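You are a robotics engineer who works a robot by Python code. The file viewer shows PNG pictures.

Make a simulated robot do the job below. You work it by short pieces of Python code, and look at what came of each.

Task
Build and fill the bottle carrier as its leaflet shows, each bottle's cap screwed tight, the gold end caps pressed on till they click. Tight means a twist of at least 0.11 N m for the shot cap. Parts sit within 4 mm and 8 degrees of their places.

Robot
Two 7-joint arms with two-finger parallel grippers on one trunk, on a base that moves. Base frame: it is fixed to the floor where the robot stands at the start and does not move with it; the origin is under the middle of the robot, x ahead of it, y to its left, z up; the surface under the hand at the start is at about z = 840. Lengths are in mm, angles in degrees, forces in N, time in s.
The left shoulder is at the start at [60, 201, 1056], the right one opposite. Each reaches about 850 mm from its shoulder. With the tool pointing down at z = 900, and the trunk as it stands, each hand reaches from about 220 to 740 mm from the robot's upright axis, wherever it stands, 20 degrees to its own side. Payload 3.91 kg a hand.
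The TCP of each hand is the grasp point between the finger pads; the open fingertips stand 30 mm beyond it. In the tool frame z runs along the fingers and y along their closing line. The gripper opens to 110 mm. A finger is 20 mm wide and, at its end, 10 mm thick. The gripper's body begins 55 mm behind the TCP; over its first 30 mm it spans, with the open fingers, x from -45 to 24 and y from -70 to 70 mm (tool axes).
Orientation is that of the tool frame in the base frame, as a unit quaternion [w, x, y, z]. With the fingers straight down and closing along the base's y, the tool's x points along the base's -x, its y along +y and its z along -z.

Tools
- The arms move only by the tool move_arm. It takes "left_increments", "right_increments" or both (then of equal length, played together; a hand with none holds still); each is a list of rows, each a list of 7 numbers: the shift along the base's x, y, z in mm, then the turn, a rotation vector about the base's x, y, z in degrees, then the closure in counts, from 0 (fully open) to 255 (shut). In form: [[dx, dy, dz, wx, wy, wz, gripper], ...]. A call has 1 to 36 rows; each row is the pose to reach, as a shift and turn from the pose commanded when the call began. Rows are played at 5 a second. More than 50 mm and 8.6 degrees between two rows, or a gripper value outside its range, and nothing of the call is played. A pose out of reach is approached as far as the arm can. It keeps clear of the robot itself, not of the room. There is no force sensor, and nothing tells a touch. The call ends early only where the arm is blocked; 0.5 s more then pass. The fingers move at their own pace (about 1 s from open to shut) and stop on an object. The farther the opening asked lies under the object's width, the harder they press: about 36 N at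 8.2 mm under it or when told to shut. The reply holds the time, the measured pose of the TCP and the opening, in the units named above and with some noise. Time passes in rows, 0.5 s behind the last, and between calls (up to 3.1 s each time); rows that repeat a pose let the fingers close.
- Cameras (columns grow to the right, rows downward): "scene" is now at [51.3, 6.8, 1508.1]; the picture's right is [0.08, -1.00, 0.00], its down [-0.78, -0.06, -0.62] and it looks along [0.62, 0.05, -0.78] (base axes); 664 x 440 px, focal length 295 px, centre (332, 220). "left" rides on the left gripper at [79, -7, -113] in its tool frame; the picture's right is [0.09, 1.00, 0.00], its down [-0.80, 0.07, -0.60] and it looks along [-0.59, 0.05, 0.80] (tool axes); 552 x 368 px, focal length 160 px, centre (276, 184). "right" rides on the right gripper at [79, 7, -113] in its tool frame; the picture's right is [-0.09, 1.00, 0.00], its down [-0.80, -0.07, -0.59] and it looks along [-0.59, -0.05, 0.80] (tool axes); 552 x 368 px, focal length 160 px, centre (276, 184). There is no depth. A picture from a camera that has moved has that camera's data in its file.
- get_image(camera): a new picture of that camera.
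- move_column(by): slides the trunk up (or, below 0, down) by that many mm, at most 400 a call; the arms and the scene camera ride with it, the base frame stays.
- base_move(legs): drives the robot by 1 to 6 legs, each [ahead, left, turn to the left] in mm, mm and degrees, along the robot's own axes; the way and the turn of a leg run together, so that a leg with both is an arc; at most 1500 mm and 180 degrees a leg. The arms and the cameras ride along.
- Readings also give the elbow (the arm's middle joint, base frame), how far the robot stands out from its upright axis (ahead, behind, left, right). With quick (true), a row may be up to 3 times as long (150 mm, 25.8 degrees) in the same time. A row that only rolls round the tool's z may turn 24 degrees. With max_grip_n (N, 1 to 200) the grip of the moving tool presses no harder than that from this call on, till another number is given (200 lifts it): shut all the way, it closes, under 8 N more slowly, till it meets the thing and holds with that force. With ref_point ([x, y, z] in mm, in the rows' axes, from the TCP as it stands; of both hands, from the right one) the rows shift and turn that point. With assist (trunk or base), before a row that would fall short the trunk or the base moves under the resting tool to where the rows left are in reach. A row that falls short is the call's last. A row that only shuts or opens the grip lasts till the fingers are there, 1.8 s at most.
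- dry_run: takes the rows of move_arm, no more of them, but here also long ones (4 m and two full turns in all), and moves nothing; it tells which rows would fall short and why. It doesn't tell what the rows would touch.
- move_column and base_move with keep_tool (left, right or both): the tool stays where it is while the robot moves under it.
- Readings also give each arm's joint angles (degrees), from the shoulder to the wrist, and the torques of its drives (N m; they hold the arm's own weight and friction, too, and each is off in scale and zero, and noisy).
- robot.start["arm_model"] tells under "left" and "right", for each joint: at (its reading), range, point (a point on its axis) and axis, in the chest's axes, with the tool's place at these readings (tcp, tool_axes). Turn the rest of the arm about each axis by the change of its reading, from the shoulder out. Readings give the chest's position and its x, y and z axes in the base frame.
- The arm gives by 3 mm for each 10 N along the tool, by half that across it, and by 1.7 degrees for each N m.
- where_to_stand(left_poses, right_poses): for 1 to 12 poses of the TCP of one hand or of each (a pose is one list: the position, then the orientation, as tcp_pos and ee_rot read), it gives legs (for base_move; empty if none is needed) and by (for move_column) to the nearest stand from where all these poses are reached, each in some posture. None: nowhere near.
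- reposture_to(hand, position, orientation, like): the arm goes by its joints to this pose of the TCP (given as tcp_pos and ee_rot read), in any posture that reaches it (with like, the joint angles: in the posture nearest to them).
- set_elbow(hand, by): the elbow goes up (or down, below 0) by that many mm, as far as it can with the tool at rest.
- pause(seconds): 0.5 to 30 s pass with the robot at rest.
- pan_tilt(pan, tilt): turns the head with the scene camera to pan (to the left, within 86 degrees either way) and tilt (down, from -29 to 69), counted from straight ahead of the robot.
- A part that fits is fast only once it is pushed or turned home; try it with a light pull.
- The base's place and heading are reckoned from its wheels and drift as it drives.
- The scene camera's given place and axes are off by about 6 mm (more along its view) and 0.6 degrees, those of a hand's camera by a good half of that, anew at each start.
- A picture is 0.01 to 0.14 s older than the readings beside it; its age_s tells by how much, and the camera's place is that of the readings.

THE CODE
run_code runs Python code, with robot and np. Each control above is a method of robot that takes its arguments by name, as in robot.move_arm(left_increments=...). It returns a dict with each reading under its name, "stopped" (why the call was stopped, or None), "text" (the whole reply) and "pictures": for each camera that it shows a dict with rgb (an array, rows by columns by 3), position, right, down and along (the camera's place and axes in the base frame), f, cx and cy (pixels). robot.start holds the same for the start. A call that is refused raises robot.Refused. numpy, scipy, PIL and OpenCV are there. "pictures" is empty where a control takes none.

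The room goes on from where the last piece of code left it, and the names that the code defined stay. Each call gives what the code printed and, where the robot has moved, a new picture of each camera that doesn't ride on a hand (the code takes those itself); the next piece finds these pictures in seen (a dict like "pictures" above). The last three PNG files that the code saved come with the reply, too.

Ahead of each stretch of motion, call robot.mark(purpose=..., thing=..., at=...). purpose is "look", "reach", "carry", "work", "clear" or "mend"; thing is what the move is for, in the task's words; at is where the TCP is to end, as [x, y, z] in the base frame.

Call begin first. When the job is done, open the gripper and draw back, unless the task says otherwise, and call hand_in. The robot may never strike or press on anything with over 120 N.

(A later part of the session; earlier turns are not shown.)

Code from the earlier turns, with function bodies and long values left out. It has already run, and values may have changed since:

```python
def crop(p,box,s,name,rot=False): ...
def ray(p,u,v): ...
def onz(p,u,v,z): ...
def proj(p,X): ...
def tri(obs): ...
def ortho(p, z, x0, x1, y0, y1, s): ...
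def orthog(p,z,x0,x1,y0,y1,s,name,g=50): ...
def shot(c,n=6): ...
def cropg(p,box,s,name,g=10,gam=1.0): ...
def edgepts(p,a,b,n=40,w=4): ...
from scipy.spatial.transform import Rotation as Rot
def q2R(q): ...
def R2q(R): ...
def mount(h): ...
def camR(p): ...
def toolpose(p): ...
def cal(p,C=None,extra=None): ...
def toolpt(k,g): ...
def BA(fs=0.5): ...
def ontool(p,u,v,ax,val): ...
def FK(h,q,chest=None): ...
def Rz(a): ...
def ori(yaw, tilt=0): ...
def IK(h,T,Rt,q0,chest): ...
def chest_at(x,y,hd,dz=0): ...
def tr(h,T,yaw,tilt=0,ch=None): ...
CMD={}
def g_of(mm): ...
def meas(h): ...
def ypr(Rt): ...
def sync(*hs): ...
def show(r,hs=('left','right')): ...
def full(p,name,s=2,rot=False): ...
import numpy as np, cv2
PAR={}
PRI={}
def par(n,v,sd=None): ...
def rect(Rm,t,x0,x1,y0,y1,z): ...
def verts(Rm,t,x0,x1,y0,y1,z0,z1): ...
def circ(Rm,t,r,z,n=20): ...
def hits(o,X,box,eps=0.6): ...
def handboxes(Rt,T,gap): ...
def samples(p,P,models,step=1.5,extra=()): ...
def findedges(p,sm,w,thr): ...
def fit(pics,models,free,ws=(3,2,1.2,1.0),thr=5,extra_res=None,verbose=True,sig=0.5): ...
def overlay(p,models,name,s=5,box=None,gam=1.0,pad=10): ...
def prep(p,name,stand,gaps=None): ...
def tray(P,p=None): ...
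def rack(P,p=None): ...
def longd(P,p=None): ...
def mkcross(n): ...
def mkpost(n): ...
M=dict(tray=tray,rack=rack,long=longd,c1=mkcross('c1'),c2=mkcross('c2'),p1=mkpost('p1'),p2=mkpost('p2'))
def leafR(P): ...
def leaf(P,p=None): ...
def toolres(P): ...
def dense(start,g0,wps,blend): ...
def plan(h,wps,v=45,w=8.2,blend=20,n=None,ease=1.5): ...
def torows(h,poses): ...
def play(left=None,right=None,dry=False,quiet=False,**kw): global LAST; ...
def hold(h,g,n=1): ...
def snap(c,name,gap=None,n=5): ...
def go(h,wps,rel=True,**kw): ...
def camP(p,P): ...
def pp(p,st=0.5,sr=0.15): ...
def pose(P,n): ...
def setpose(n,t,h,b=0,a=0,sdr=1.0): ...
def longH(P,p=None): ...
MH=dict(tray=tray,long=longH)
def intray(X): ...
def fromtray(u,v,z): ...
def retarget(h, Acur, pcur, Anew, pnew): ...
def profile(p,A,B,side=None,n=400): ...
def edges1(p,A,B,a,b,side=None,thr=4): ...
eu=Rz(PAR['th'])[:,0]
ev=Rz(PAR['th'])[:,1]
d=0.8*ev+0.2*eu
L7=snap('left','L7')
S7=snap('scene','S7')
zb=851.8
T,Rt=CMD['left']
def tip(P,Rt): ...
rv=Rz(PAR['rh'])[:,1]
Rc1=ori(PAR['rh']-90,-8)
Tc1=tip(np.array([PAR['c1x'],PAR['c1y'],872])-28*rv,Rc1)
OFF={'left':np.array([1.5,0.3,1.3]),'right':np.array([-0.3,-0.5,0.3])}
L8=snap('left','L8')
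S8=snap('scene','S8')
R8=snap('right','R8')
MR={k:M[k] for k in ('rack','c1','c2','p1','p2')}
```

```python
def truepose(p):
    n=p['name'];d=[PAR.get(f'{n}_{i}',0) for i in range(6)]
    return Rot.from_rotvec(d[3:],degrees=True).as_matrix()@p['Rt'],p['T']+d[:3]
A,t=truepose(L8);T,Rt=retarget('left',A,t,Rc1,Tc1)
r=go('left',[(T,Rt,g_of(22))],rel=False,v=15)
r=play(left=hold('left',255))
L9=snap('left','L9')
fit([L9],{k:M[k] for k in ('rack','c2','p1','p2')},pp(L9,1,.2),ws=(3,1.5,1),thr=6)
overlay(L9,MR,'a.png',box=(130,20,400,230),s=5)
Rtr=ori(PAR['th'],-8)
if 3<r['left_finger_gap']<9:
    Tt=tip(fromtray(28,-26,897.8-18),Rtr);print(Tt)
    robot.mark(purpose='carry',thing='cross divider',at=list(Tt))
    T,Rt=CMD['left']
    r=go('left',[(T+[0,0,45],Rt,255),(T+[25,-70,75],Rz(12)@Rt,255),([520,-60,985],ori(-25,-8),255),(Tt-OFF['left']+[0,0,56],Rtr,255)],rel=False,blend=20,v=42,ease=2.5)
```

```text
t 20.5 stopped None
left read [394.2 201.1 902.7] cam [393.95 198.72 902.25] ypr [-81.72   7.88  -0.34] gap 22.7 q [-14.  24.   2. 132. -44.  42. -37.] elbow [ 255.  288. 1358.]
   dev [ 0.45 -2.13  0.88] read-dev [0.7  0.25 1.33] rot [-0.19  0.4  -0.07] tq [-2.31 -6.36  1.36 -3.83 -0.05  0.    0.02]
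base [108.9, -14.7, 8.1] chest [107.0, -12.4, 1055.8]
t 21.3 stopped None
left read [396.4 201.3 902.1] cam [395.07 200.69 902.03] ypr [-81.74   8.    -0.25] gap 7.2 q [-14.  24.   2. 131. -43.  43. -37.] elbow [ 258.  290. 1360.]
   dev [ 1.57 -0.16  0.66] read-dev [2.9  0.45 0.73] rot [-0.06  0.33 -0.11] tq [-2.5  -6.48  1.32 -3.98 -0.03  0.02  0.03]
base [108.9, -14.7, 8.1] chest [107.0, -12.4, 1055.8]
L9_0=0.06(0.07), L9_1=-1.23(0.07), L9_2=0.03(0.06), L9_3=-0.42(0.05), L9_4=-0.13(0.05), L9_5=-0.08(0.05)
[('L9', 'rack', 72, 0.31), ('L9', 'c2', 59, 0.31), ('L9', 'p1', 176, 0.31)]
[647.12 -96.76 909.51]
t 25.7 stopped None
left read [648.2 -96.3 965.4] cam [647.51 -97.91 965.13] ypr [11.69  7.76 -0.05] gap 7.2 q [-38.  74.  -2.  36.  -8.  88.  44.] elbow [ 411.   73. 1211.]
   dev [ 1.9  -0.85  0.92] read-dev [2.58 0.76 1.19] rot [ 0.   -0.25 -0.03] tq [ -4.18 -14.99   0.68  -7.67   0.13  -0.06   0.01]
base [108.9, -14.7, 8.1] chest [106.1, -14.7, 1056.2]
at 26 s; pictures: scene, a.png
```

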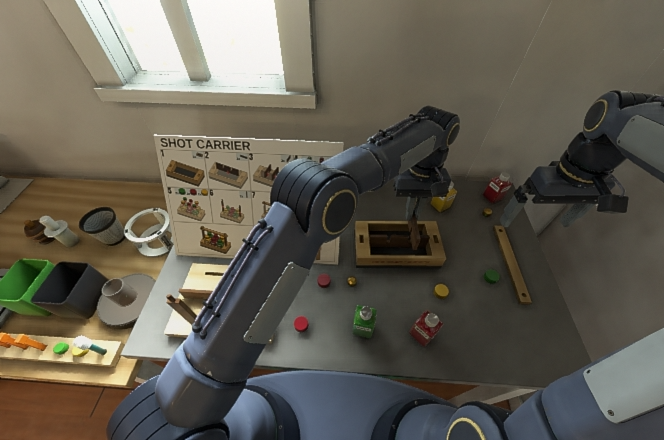

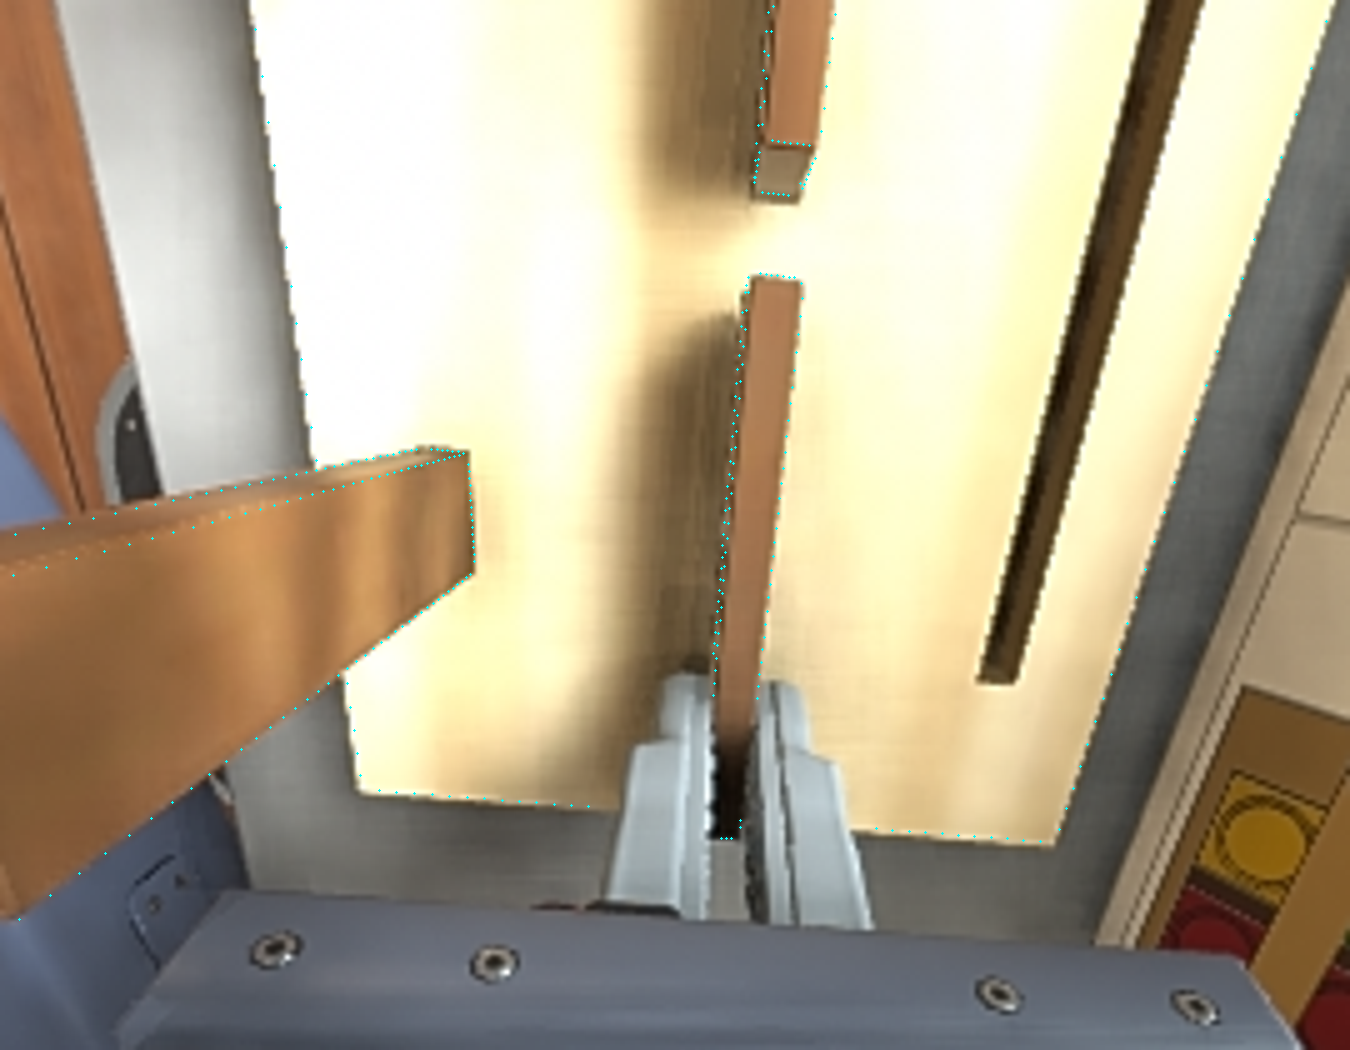

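```python
def crossH(n):
    def f(P,p=None):
        A,t=pose(P,n);a,b,h,s=P['dt']/2,P['cL']/2,P['dH'],P['lsw']/2
        # long axis along local x
        e=rect(A,t,-b,b,-a,a,0)+verts(A,t,-b,b,-a,a,-h,0)+rect(A,t,-b,-s,-a,a,-h)+rect(A,t,s,b,-a,a,-h)
        return e,[(A,t,(-b,-a,-h),(-s,a,0)),(A,t,(s,-a,-h),(b,a,0)),(A,t,(-b,-a,-h/2),(b,a,0))]
    return f
def snap3(k,h='left'):
    l,s,r_=snap('left',f'L{k}'),snap('scene',f'S{k}'),snap('right',f'R{k}')
    hb=lambda p:handboxes(p['Rt'],p['T'],p['gap'])+[(p['Rt'],p['T'],(55,-30,-140),(105,30,-90)),(p['Rt'],p['T'],(-45,-45,-260),(45,45,-100))]
    s['occ']=hb(l)+hb(r_);l['occ']+=hb(r_);r_['occ']+=hb(l);return l,s,r_
La,Sa,Ra=snap3(10)
fr=setpose('C',fromtray(0,-26,897.8+56),PAR['th'],sdr=0.3)
MC=dict(MH,c=crossH('C'))
fit([La,Sa,Ra],MH,pp(La,1,.2)+pp(Sa,0.5,0.1)+pp(Ra,1,.2),ws=(3,1.5,1),thr=5)
overlay(La,MC,'a.png',box=(150,20,420,230),s=5,gam=.7);overlay(Sa,MC,'b.png',s=12,gam=.6);overlay(Ra,MC,'c.png',s=8,gam=.6)
```

```text
L10_0=0.03(0.14), L10_1=0.10(0.20), L10_2=-0.70(0.14), L10_3=0.03(0.10), L10_4=-0.14(0.09), L10_5=0.08(0.04), S10_0=-0.17(0.44), S10_1=-0.04(0.46), S10_2=0.01(0.45), S10_3=-0.01(0.05), S10_4=0.00(0.04), S10_5=0.02(0.06), R10_0=-0.90(0.47), R10_1=-1.98(0.24), R10_2=-0.88(0.67), R10_3=0.14(0.09), R10_4=-0.03(0.11), R10_5=0.02(0.06)
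[('L10', 'tray', 495, 0.11), ('L10', 'long', 203, 0.28), ('S10', 'tray', 382, 0.1), ('S10', 'long', 102, 0.4), ('R10', 'tray', 391, 0.11), ('R10', 'long', 87, 0.21)]
at 26 s; pictures: a.png, b.png, c.png
```

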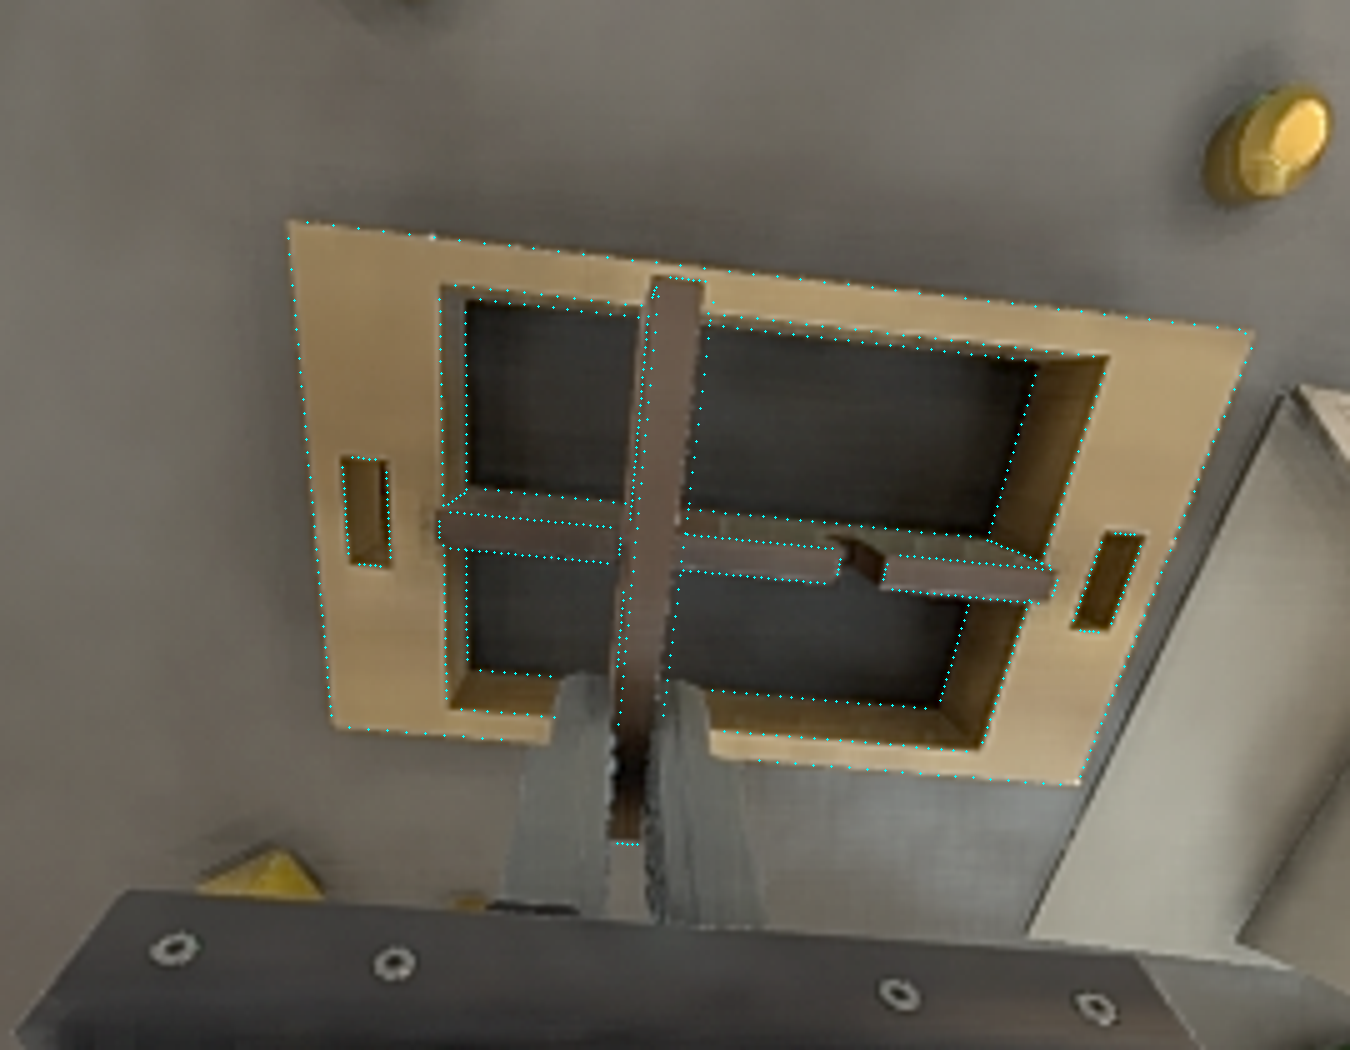

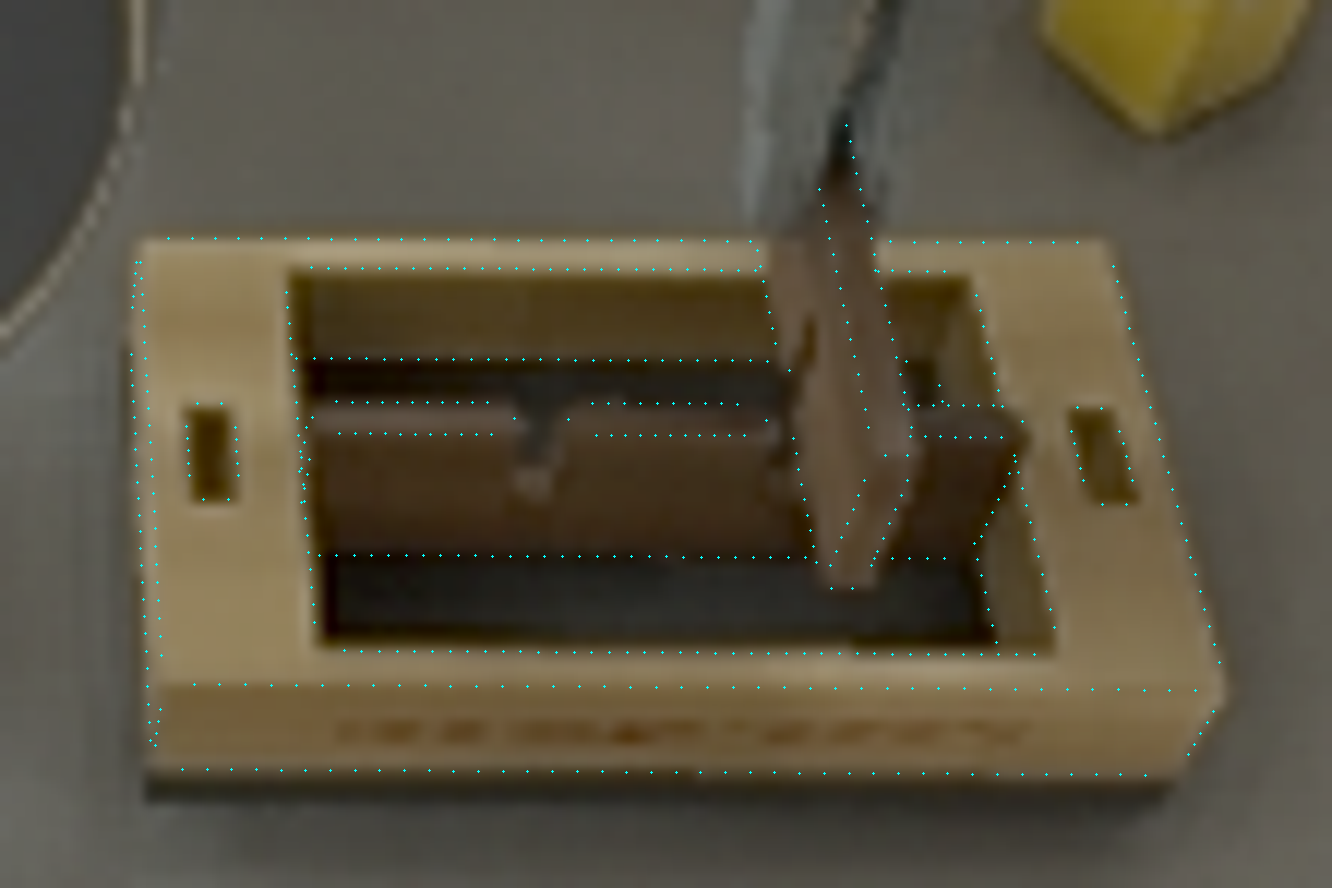

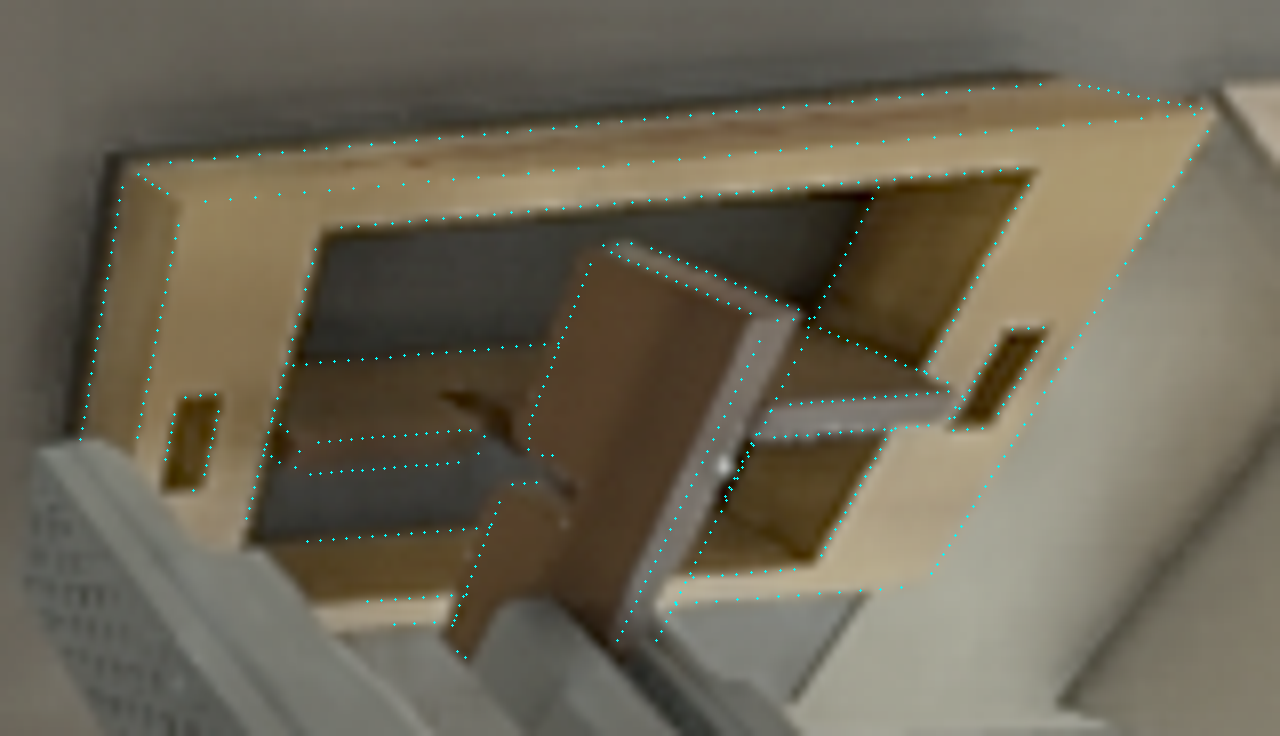

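```python
PRI['Hb']=(0,.1);PRI['Ha']=(0,.1)
fit([La,Sa,Ra],MC,fr+['Hx','Hy','Hz','Hh','cL']+pp(La,1,.2)+pp(Sa,0.5,0.1)+pp(Ra,1,.2),ws=(1.8,1.2,1),thr=4)
A,t=pose(PAR,'C');b=t-A[:,2]*PAR['dH'];print('cross bottom',intray(b),'top',intray(t),'long',intray(pose(PAR,'H')[1]))
z=PAR['Cz']
print('ends',edges1(La,fromtray(-54,-27,z),fromtray(-40,-27,z),-54,-40,ev*2),edges1(La,fromtray(40,-27,z),fromtray(56,-27,z),40,56,ev*1.5))
for u in (-35,-20,12): print('sides',u,edges1(La,fromtray(u,-36,z),fromtray(u,-16,z),-36,-16,eu*3))
print('slot',edges1(La,fromtray(0,15,897.8),fromtray(0,36,897.8),15,36,eu*2))
overlay(La,MC,'a.png',box=(220,60,380,200),s=9,gam=.7)
```

```text
Cx=615.82(0.21), Cy=-104.49(0.17), Cz=951.96(0.26), Ch=11.62(0.15), Cb=-0.25(0.22), Ca=0.48(0.16), Hx=610.47(0.08), Hy=-78.22(0.20), Hz=897.65(0.32), Hh=11.37(0.07), cL=94.65(0.38), L10_0=0.16(0.13), L10_1=-0.04(0.16), L10_2=-0.77(0.13), L10_3=0.07(0.08), L10_4=-0.08(0.08), L10_5=0.02(0.04), S10_0=-0.20(0.44), S10_1=0.02(0.46), S10_2=0.03(0.45), S10_3=0.00(0.05), S10_4=0.00(0.04), S10_5=0.01(0.06), R10_0=-0.96(0.40), R10_1=-1.97(0.24), R10_2=-0.71(0.61), R10_3=0.11(0.08), R10_4=0.02(0.10), R10_5=-0.04(0.06)
[('L10', 'tray', 490, 0.11), ('L10', 'long', 204, 0.2), ('L10', 'c', 109, 0.28), ('S10', 'tray', 368, 0.1), ('S10', 'long', 104, 0.38), ('S10', 'c', 66, 0.18), ('R10', 'tray', 380, 0.1), ('R10', 'long', 95, 0.2), ('R10', 'c', 129, 0.13)]
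cross bottom [  0.16 -26.83 905.97] top [ -0.04 -27.22 951.96] long [  0.06  -0.41 897.65]
ends [(np.float64(-49.72), -13), (np.float64(-48.77), 113), (np.float64(-47.37), -103), (np.float64(-46.39), 16)] [(np.float64(41.04), 5), (np.float64(45.81), -5), (np.float64(47.34), 77), (np.float64(48.9), -12)]
sides -35 [(np.float64(-33.64), -6), (np.float64(-32.54), 60), (np.float64(-31.54), -30), (np.float64(-30.59), 19), (np.float64(-23.42), -35)]
sides -20 [(np.float64(-33.74), -4), (np.float64(-32.59), 48), (np.float64(-31.54), -15), (np.float64(-30.64), 15), (np.float64(-24.42), 10), (np.float64(-23.27), -53), (np.float64(-22.07), 5)]
sides 12 [(np.float64(-33.84), -6), (np.float64(-32.69), 54), (np.float64(-31.54), -41), (np.float64(-30.19), 7), (np.float64(-24.57), 14), (np.float64(-23.37), -31), (np.float64(-20.01), 7), (np.float64(-18.61), -4), (np.float64(-16.45), -4)]
slot [(np.float64(19.0), 16), (np.float64(20.68), -60), (np.float64(25.16), -7), (np.float64(28.74), -7), (np.float64(31.21), 69), (np.float64(33.11), -7)]
at 26 s; pictures: a.png
```

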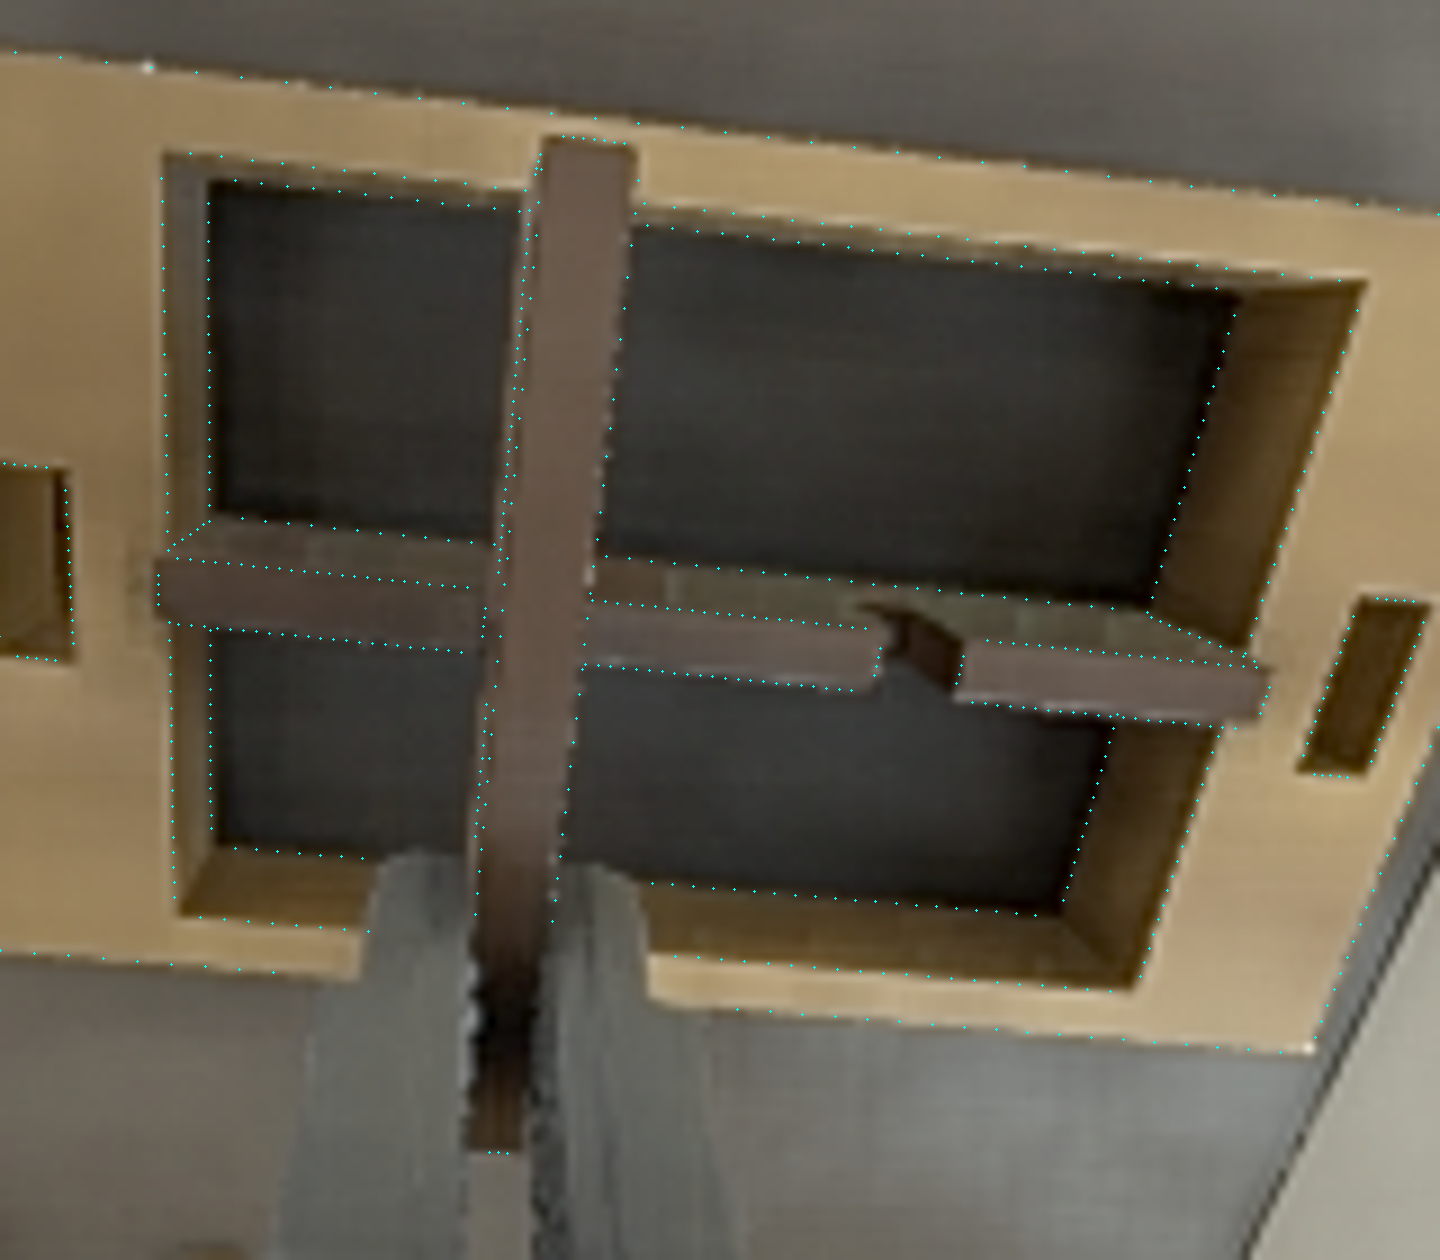

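```python
def zdev(r,h): return r[h+'_tcp_pos'][2]-CMD[h][0][2]
z0=zdev(LAST,'left');T,Rt=CMD['left'];d=1.0*ev
r=go('left',[(T+d+[0,0,-6],Rt,255),(T+d+[0,0,-26],Rt,255)],rel=False,v=10,blend=2)
print('contact',zdev(r,'left')-z0)
if zdev(r,'left')-z0<1.2:
    r=go('left',[(T+d+[0,0,-55.2],Rt,255)],rel=False,v=8)
    print('contact',zdev(r,'left')-z0)
La,Sa,Ra=snap3(11)
fr=setpose('C',fromtray(0,-26,897.8),PAR['th'],sdr=0.5)
fit([La,Sa,Ra],MC,fr+pp(La,1,.2)+pp(Sa,0.5,0.1)+pp(Ra,1,.2),ws=(2.5,1.2,1),thr=4);print(intray(pose(PAR,'C')[1]))
overlay(La,MC,'a.png',box=(190,40,400,220),s=6,gam=.7);overlay(Ra,MC,'c.png',s=8,gam=.6)
```

```text
t 27.0 stopped None
left read [649.3 -96.1 940.5] cam [647.83 -95.39 939.16] ypr [11.64  7.99 -0.06] gap 7.2 q [-37.  75.  -2.  38.  -8.  84.  43.] elbow [ 415.   74. 1206.]
   dev [2.42 0.69 0.96] read-dev [ 3.89 -0.02  2.29] rot [-0.06 -0.02 -0.08] tq [ -4.22 -14.76   0.93  -7.84   0.11  -0.12   0.02]
base [108.9, -14.7, 8.1] chest [106.2, -14.7, 1056.2]
contact 1.1000000000000227
t 28.6 stopped None
left read [646.1 -93.2 912.5] cam [646.39 -95.52 911.07] ypr [11.66  7.81 -0.03] gap 7.2 q [-37.  77.  -3.  41.  -8.  80.  43.] elbow [ 418.   76. 1194.]
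   dev [0.98 0.56 2.06] read-dev [0.69 2.88 3.49] rot [ 0.01 -0.19 -0.06] tq [ -4.5  -14.98   0.75  -7.52   0.18  -0.06   0.04]
base [108.9, -14.7, 8.1] chest [106.2, -14.7, 1056.2]
contact 2.300000000000068
Cx=614.94(0.13), Cy=-102.52(0.11), Cz=897.57(0.26), Ch=11.47(0.16), Cb=-0.16(0.35), Ca=-0.50(0.16), L11_0=0.48(0.05), L11_1=-0.38(0.08), L11_2=-0.92(0.09), L11_3=0.15(0.06), L11_4=-0.12(0.06), L11_5=0.02(0.03), S11_0=-0.16(0.44), S11_1=-0.02(0.46), S11_2=0.08(0.45), S11_3=-0.02(0.05), S11_4=-0.00(0.04), S11_5=0.03(0.06), R11_0=-1.03(0.44), R11_1=-2.06(0.24), R11_2=-0.99(0.62), R11_3=0.15(0.09), R11_4=0.03(0.11), R11_5=-0.07(0.06)
[('L11', 'tray', 510, 0.17), ('L11', 'long', 278, 0.22), ('L11', 'c', 108, 0.18), ('S11', 'tray', 337, 0.1), ('S11', 'long', 108, 0.3), ('S11', 'c', 38, 0.15), ('R11', 'tray', 351, 0.1), ('R11', 'long', 149, 0.19), ('R11', 'c', 67, 0.13)]
[ -0.5  -25.1  897.57]
at 29 s; pictures: scene, a.png, c.png
```

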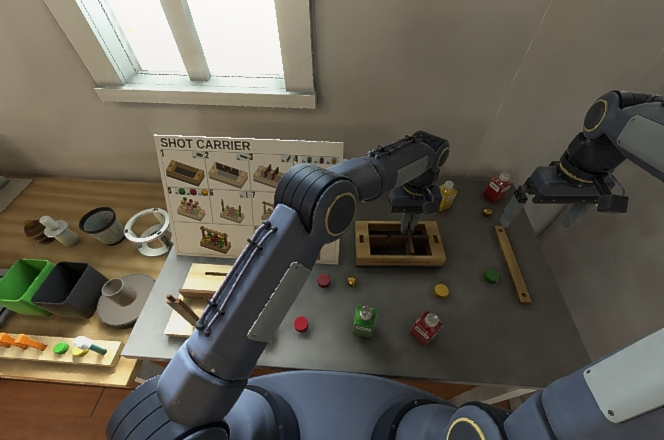

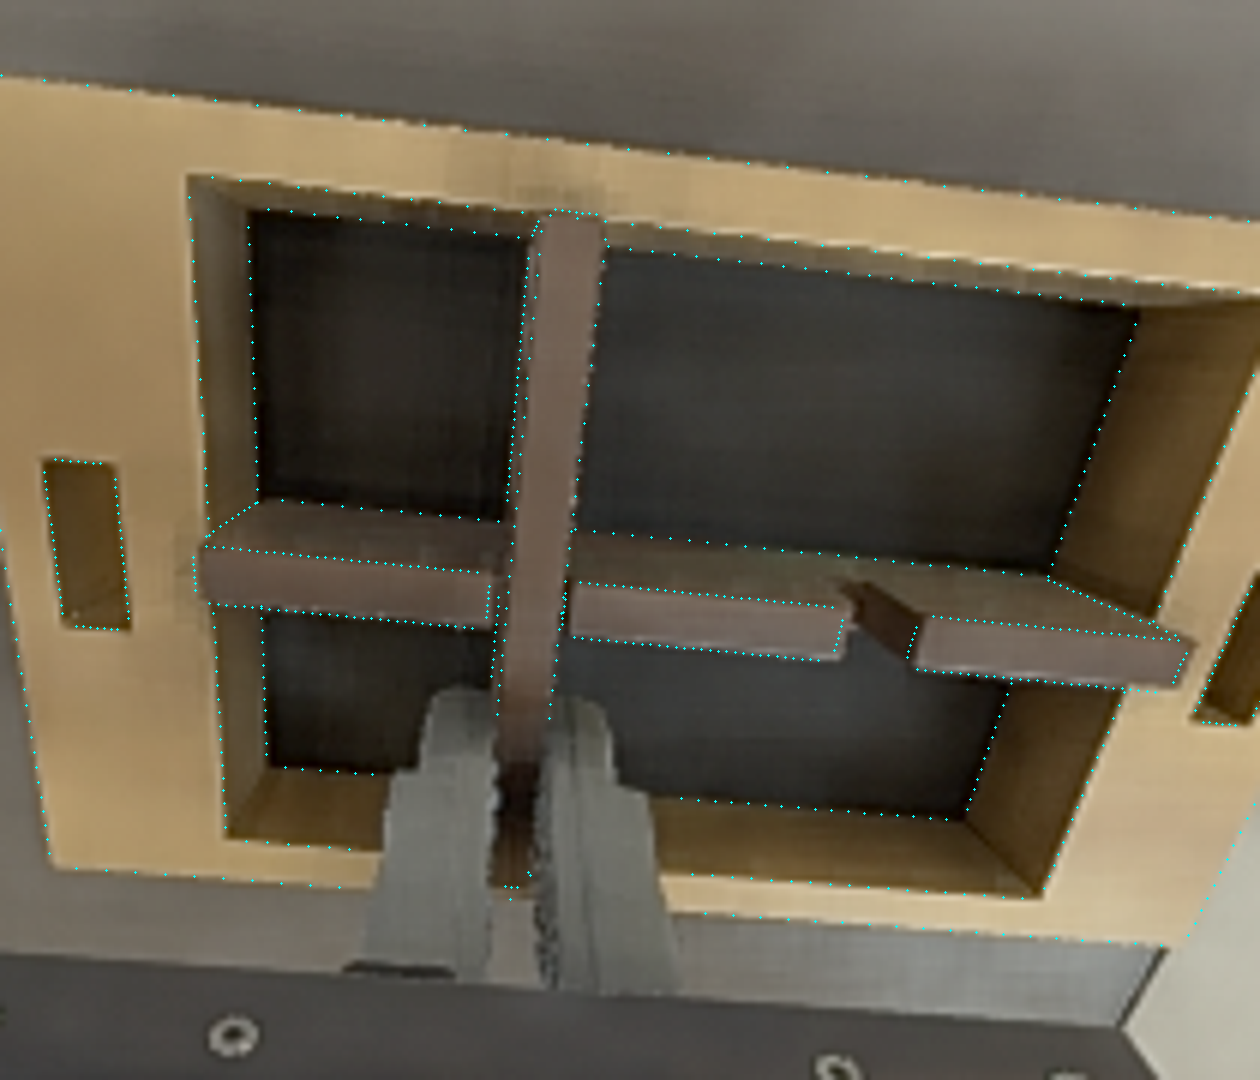

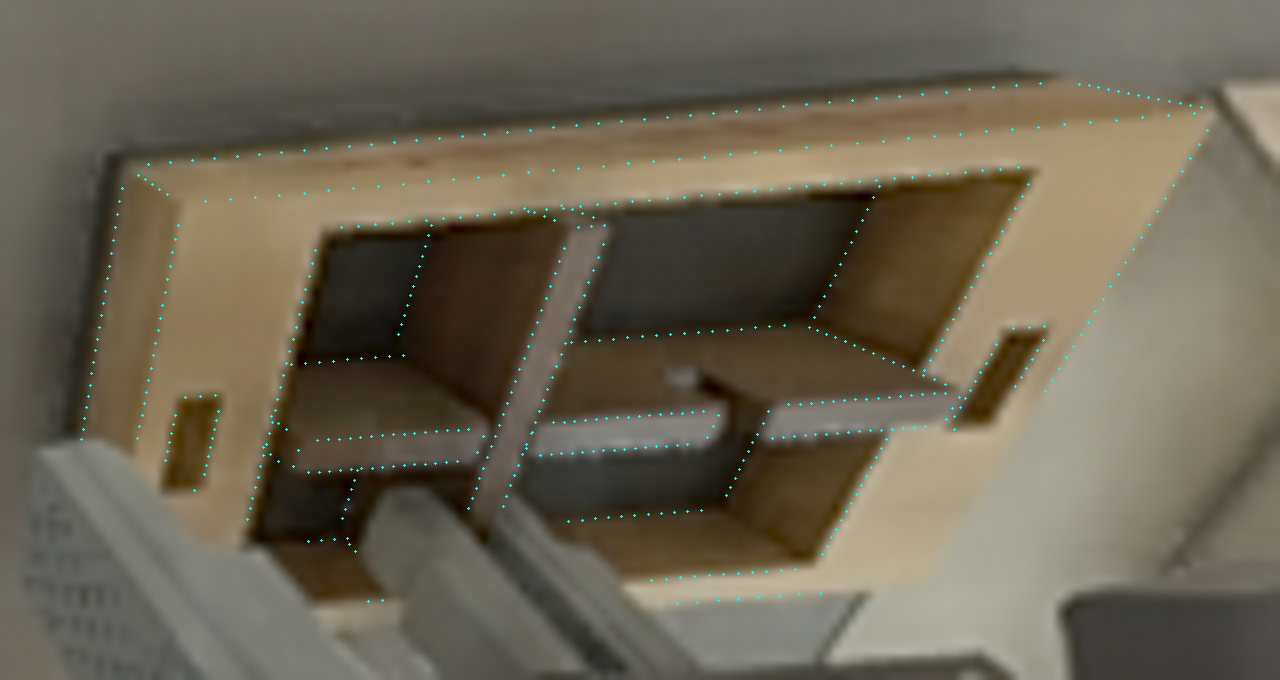

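```python
for k in 'xyzhba': par('D'+k,PAR['C'+k])
T,Rt=CMD['left']
robot.mark(purpose='clear',thing='cross divider',at=list(T+[0,0,50]))
r=play(left=hold('left',g_of(24)),quiet=True)
Rc2=ori(PAR['rh']+90,-8);Tc2=tip(np.array([PAR['c2x'],PAR['c2y'],872])+28*rv,Rc2);print(Tc2)
OFF['left']=np.array([1.2,-0.6,0.5])
robot.mark(purpose='reach',thing='cross divider',at=list(Tc2))
g24=g_of(24)
pl=plan('left',[(T+[0,0,55],Rt,g24),([480,0,990],ori(40,-8),g24),(Tc2-OFF['left']+[8,0,80],Rc2,g24),(Tc2-OFF['left']+[0,0,30],Rc2,g24)],blend=22,v=45,ease=2.5)
play(pl,dry=True)
r=play(pl)
L12=snap('left','L12');MR2={k:M[k] for k in ('rack','c2','p1','p2')}
PAR['dt']=7.4;fit([L12],MR2,pp(L12,1,.2),ws=(3,1.5,1),thr=6);PAR['dt']=8
overlay(L12,MR2,'a.png',box=(150,20,450,230),s=5)
```

```text
[369.9  371.9  901.71]
18 rows every row is in reach
t 34.1 stopped None
left read [371.2 372.9 932.9] cam [370.56 373.23 931.71] ypr [97.95  7.86 -0.06] gap 24.2 q [ -9.  11. -40. 122.  -5.  44.  63.] elbow [ 187.  306. 1373.]
   dev [1.86 0.73 0.5 ] read-dev [2.5  0.4  1.69] rot [ 0.14 -0.04 -0.26] tq [-1.67 -4.8   1.03 -5.3   0.21 -0.11  0.03]
base [108.9, -14.7, 8.1] chest [106.1, -11.4, 1055.7]
L12_0=-0.45(0.11), L12_1=-1.41(0.07), L12_2=-0.54(0.13), L12_3=-0.43(0.05), L12_4=-0.33(0.08), L12_5=-0.00(0.05)
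[('L12', 'rack', 73, 0.22), ('L12', 'c2', 138, 0.36), ('L12', 'p1', 49, 0.33), ('L12', 'p2', 169, 0.44)]
at 34 s; pictures: scene, a.png
```

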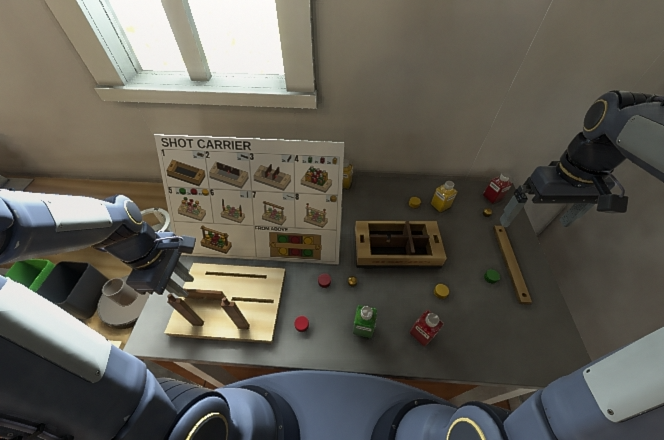

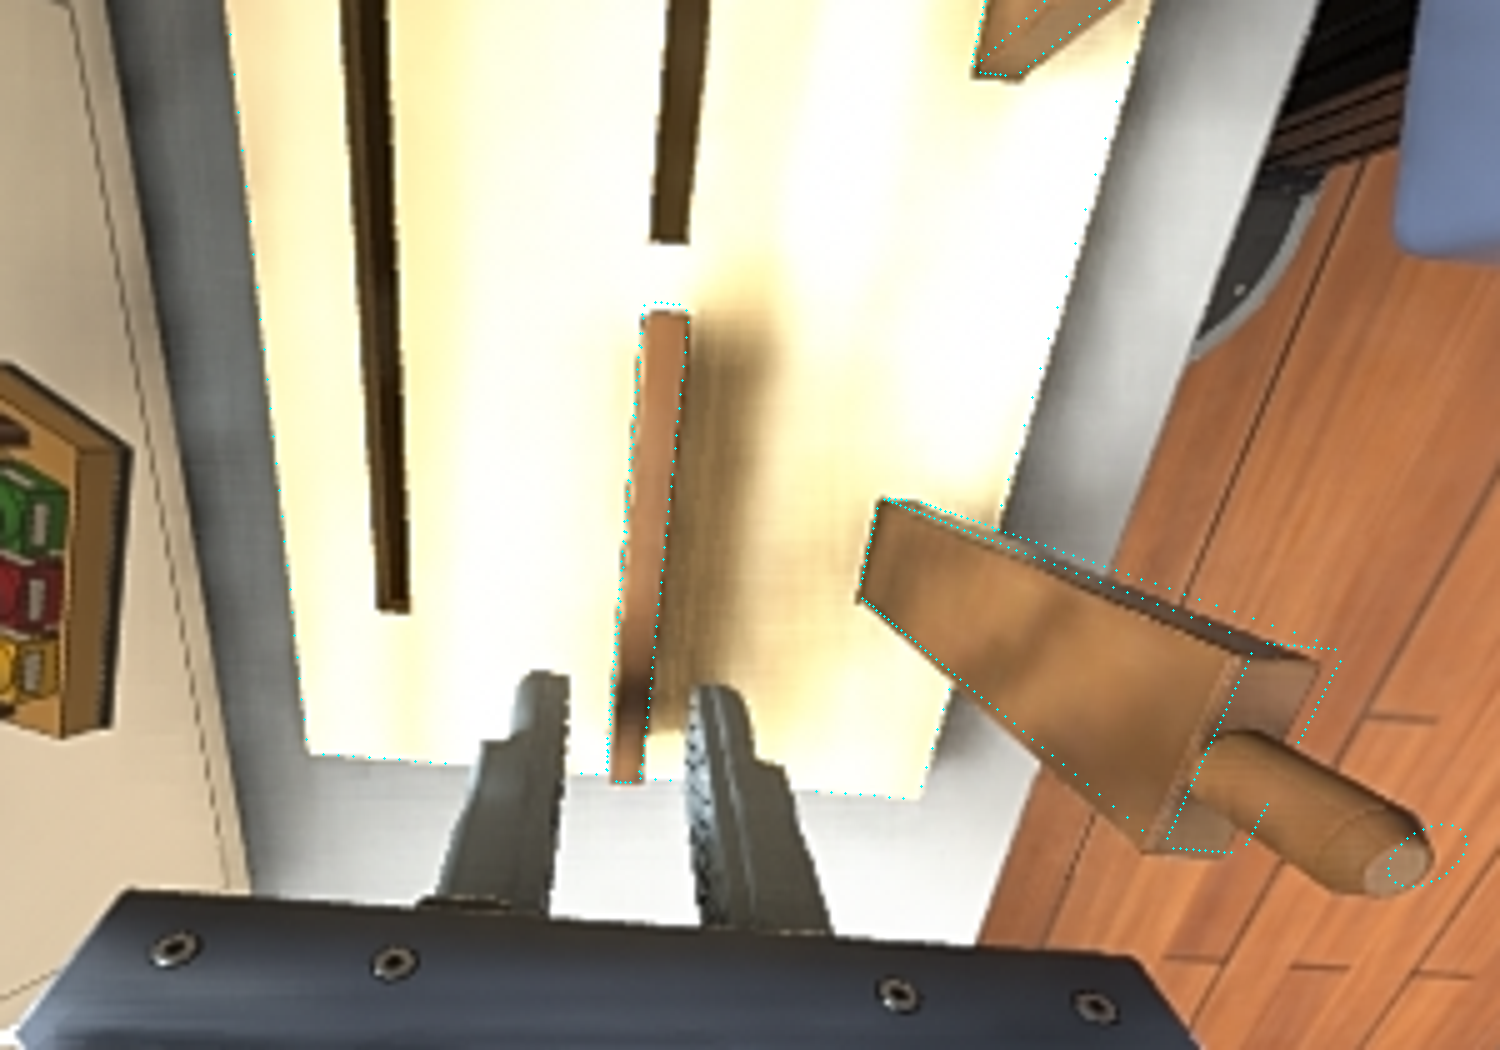

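```python
A,t=truepose(L12);T,Rt=retarget('left',A,t,Rc2,Tc2+0.6*rv)
r=go('left',[(T,Rt,g24)],rel=False,v=15,quiet=True)
r=play(left=hold('left',255))
if 3<r['left_finger_gap']<9:
    Tt=tip(fromtray(28,26.3,897.8-18),Rtr);print(Tt)
    robot.mark(purpose='carry',thing='cross divider',at=list(Tt))
    T,Rt=CMD['left']
    r=go('left',[(T+[3,0,85],Rt,255),([440,130,990],ori(65,-8),255),([535,-30,988],ori(25,-8),255),(Tt-OFF['left']+[0,0,58],Rtr,255)],rel=False,blend=22,v=45,ease=2.5)
La,Sa,Ra=snap3(13)
fr=setpose('C',fromtray(0,26.3,897.8+57),PAR['th'],sdr=0.3)
MC=dict(MH,c=crossH('C'),d=crossH('D'))
fit([La,Sa,Ra],MC,fr+['Hx','Hy','Hh']+pp(La,1,.2)+pp(Sa,0.5,0.1)+pp(Ra,1,.2),ws=(3,1.8,1.2,1),thr=4)
A,t=pose(PAR,'C');b=t-A[:,2]*PAR['dH'];print('cross bottom',intray(b),'top',intray(t),'long',intray(pose(PAR,'H')[1]))
z=PAR['Cz']
print('ends',edges1(La,fromtray(-54,26,z),fromtray(-40,26,z),-54,-40,ev*2),edges1(La,fromtray(40,26,z),fromtray(56,26,z),40,56,ev*1.5))
for u in (-35,-20,12): print('sides',u,edges1(La,fromtray(u,16,z),fromtray(u,36,z),16,36,eu*3))
overlay(La,MC,'a.png',box=(180,60,350,200),s=8,gam=.7);overlay(Ra,MC,'c.png',s=8,gam=.6)
```

```text
t 36.2 stopped None
left read [371.6 373.8 903.4] cam [370.57 374.   902.54] ypr [98.32  7.32  0.21] gap 7.2 q [ -6.  16. -39. 123.  -1.  38.  59.] elbow [ 214.  312. 1366.]
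   dev [2.17 0.83 0.78] read-dev [3.2  0.63 1.64] rot [ 0.35 -0.07 -0.18] tq [-2.14 -5.31  0.54 -5.19  0.19 -0.09  0.06]
base [108.9, -14.7, 8.1] chest [106.1, -11.4, 1055.7]
[636.49 -45.55 909.51]
t 40.7 stopped None
left read [636.6 -43.9 969.8] cam [636.8  -44.35 967.52] ypr [11.59  7.84 -0.15] gap 7.2 q [-35.  65.  -3.  51.  -9.  82.  41.] elbow [ 400.  114. 1248.]
   dev [1.51 0.6  0.51] read-dev [1.31 1.05 2.79] rot [-0.11 -0.18 -0.12] tq [ -4.26 -13.81   1.14  -7.77   0.18   0.12   0.02]
base [108.9, -14.7, 8.1] chest [107.6, -13.2, 1054.8]
Cx=605.33(0.14), Cy=-51.98(0.12), Cz=955.32(0.20), Ch=11.46(0.12), Cb=0.28(0.20), Ca=-0.22(0.13), Hx=610.28(0.07), Hy=-77.05(0.15), Hh=11.33(0.07), L13_0=-0.41(0.14), L13_1=-0.99(0.13), L13_2=0.53(0.11), L13_3=-0.01(0.06), L13_4=-0.08(0.08), L13_5=-0.02(0.04), S13_0=-0.29(0.44), S13_1=-0.04(0.45), S13_2=0.13(0.44), S13_3=0.04(0.05), S13_4=-0.00(0.04), S13_5=-0.04(0.06), R13_0=-1.09(0.42), R13_1=-1.78(0.26), R13_2=-0.51(0.55), R13_3=0.07(0.09), R13_4=-0.01(0.09), R13_5=-0.04(0.06)
[('L13', 'tray', 479, 0.1), ('L13', 'long', 206, 0.2), ('L13', 'c', 121, 0.2), ('L13', 'd', 138, 0.2), ('S13', 'tray', 370, 0.1), ('S13', 'long', 91, 0.3), ('S13', 'c', 62, 0.11), ('S13', 'd', 57, 0.12), ('R13', 'tray', 313, 0.1), ('R13', 'long', 106, 0.2), ('R13', 'c', 141, 0.2), ('R13', 'd', 98, 0.11)]
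cross bottom [  0.13  26.15 909.32] top [  0.36  26.33 955.32] long [  0.12   0.78 897.65]
ends [(np.float64(-53.26), -4), (np.float64(-50.98), -5), (np.float64(-49.51), -11), (np.float64(-48.6), 92), (np.float64(-46.98), -100), (np.float64(-46.07), 24)] [(np.float64(41.28), 5), (np.float64(45.73), -4), (np.float64(47.26), 45), (np.float64(54.44), 4)]
sides -35 [(np.float64(20.41), -5), (np.float64(21.46), 50), (np.float64(22.47), -19), (np.float64(23.37), 11), (np.float64(30.64), -33)]
sides -20 [(np.float64(20.16), -4), (np.float64(21.36), 43), (np.float64(23.07), 17), (np.float64(29.03), 4), (np.float64(30.49), -51), (np.float64(31.79), 5)]
sides 12 [(np.float64(17.05), -4), (np.float64(19.96), -6), (np.float64(21.11), 38), (np.float64(22.22), -28), (np.float64(23.32), 12), (np.float64(28.23), -5), (np.float64(29.23), 11), (np.float64(30.34), -21), (np.float64(32.34), -6), (np.float64(33.84), 12), (np.float64(35.25), -9)]
at 41 s; pictures: scene, a.png, c.png
```

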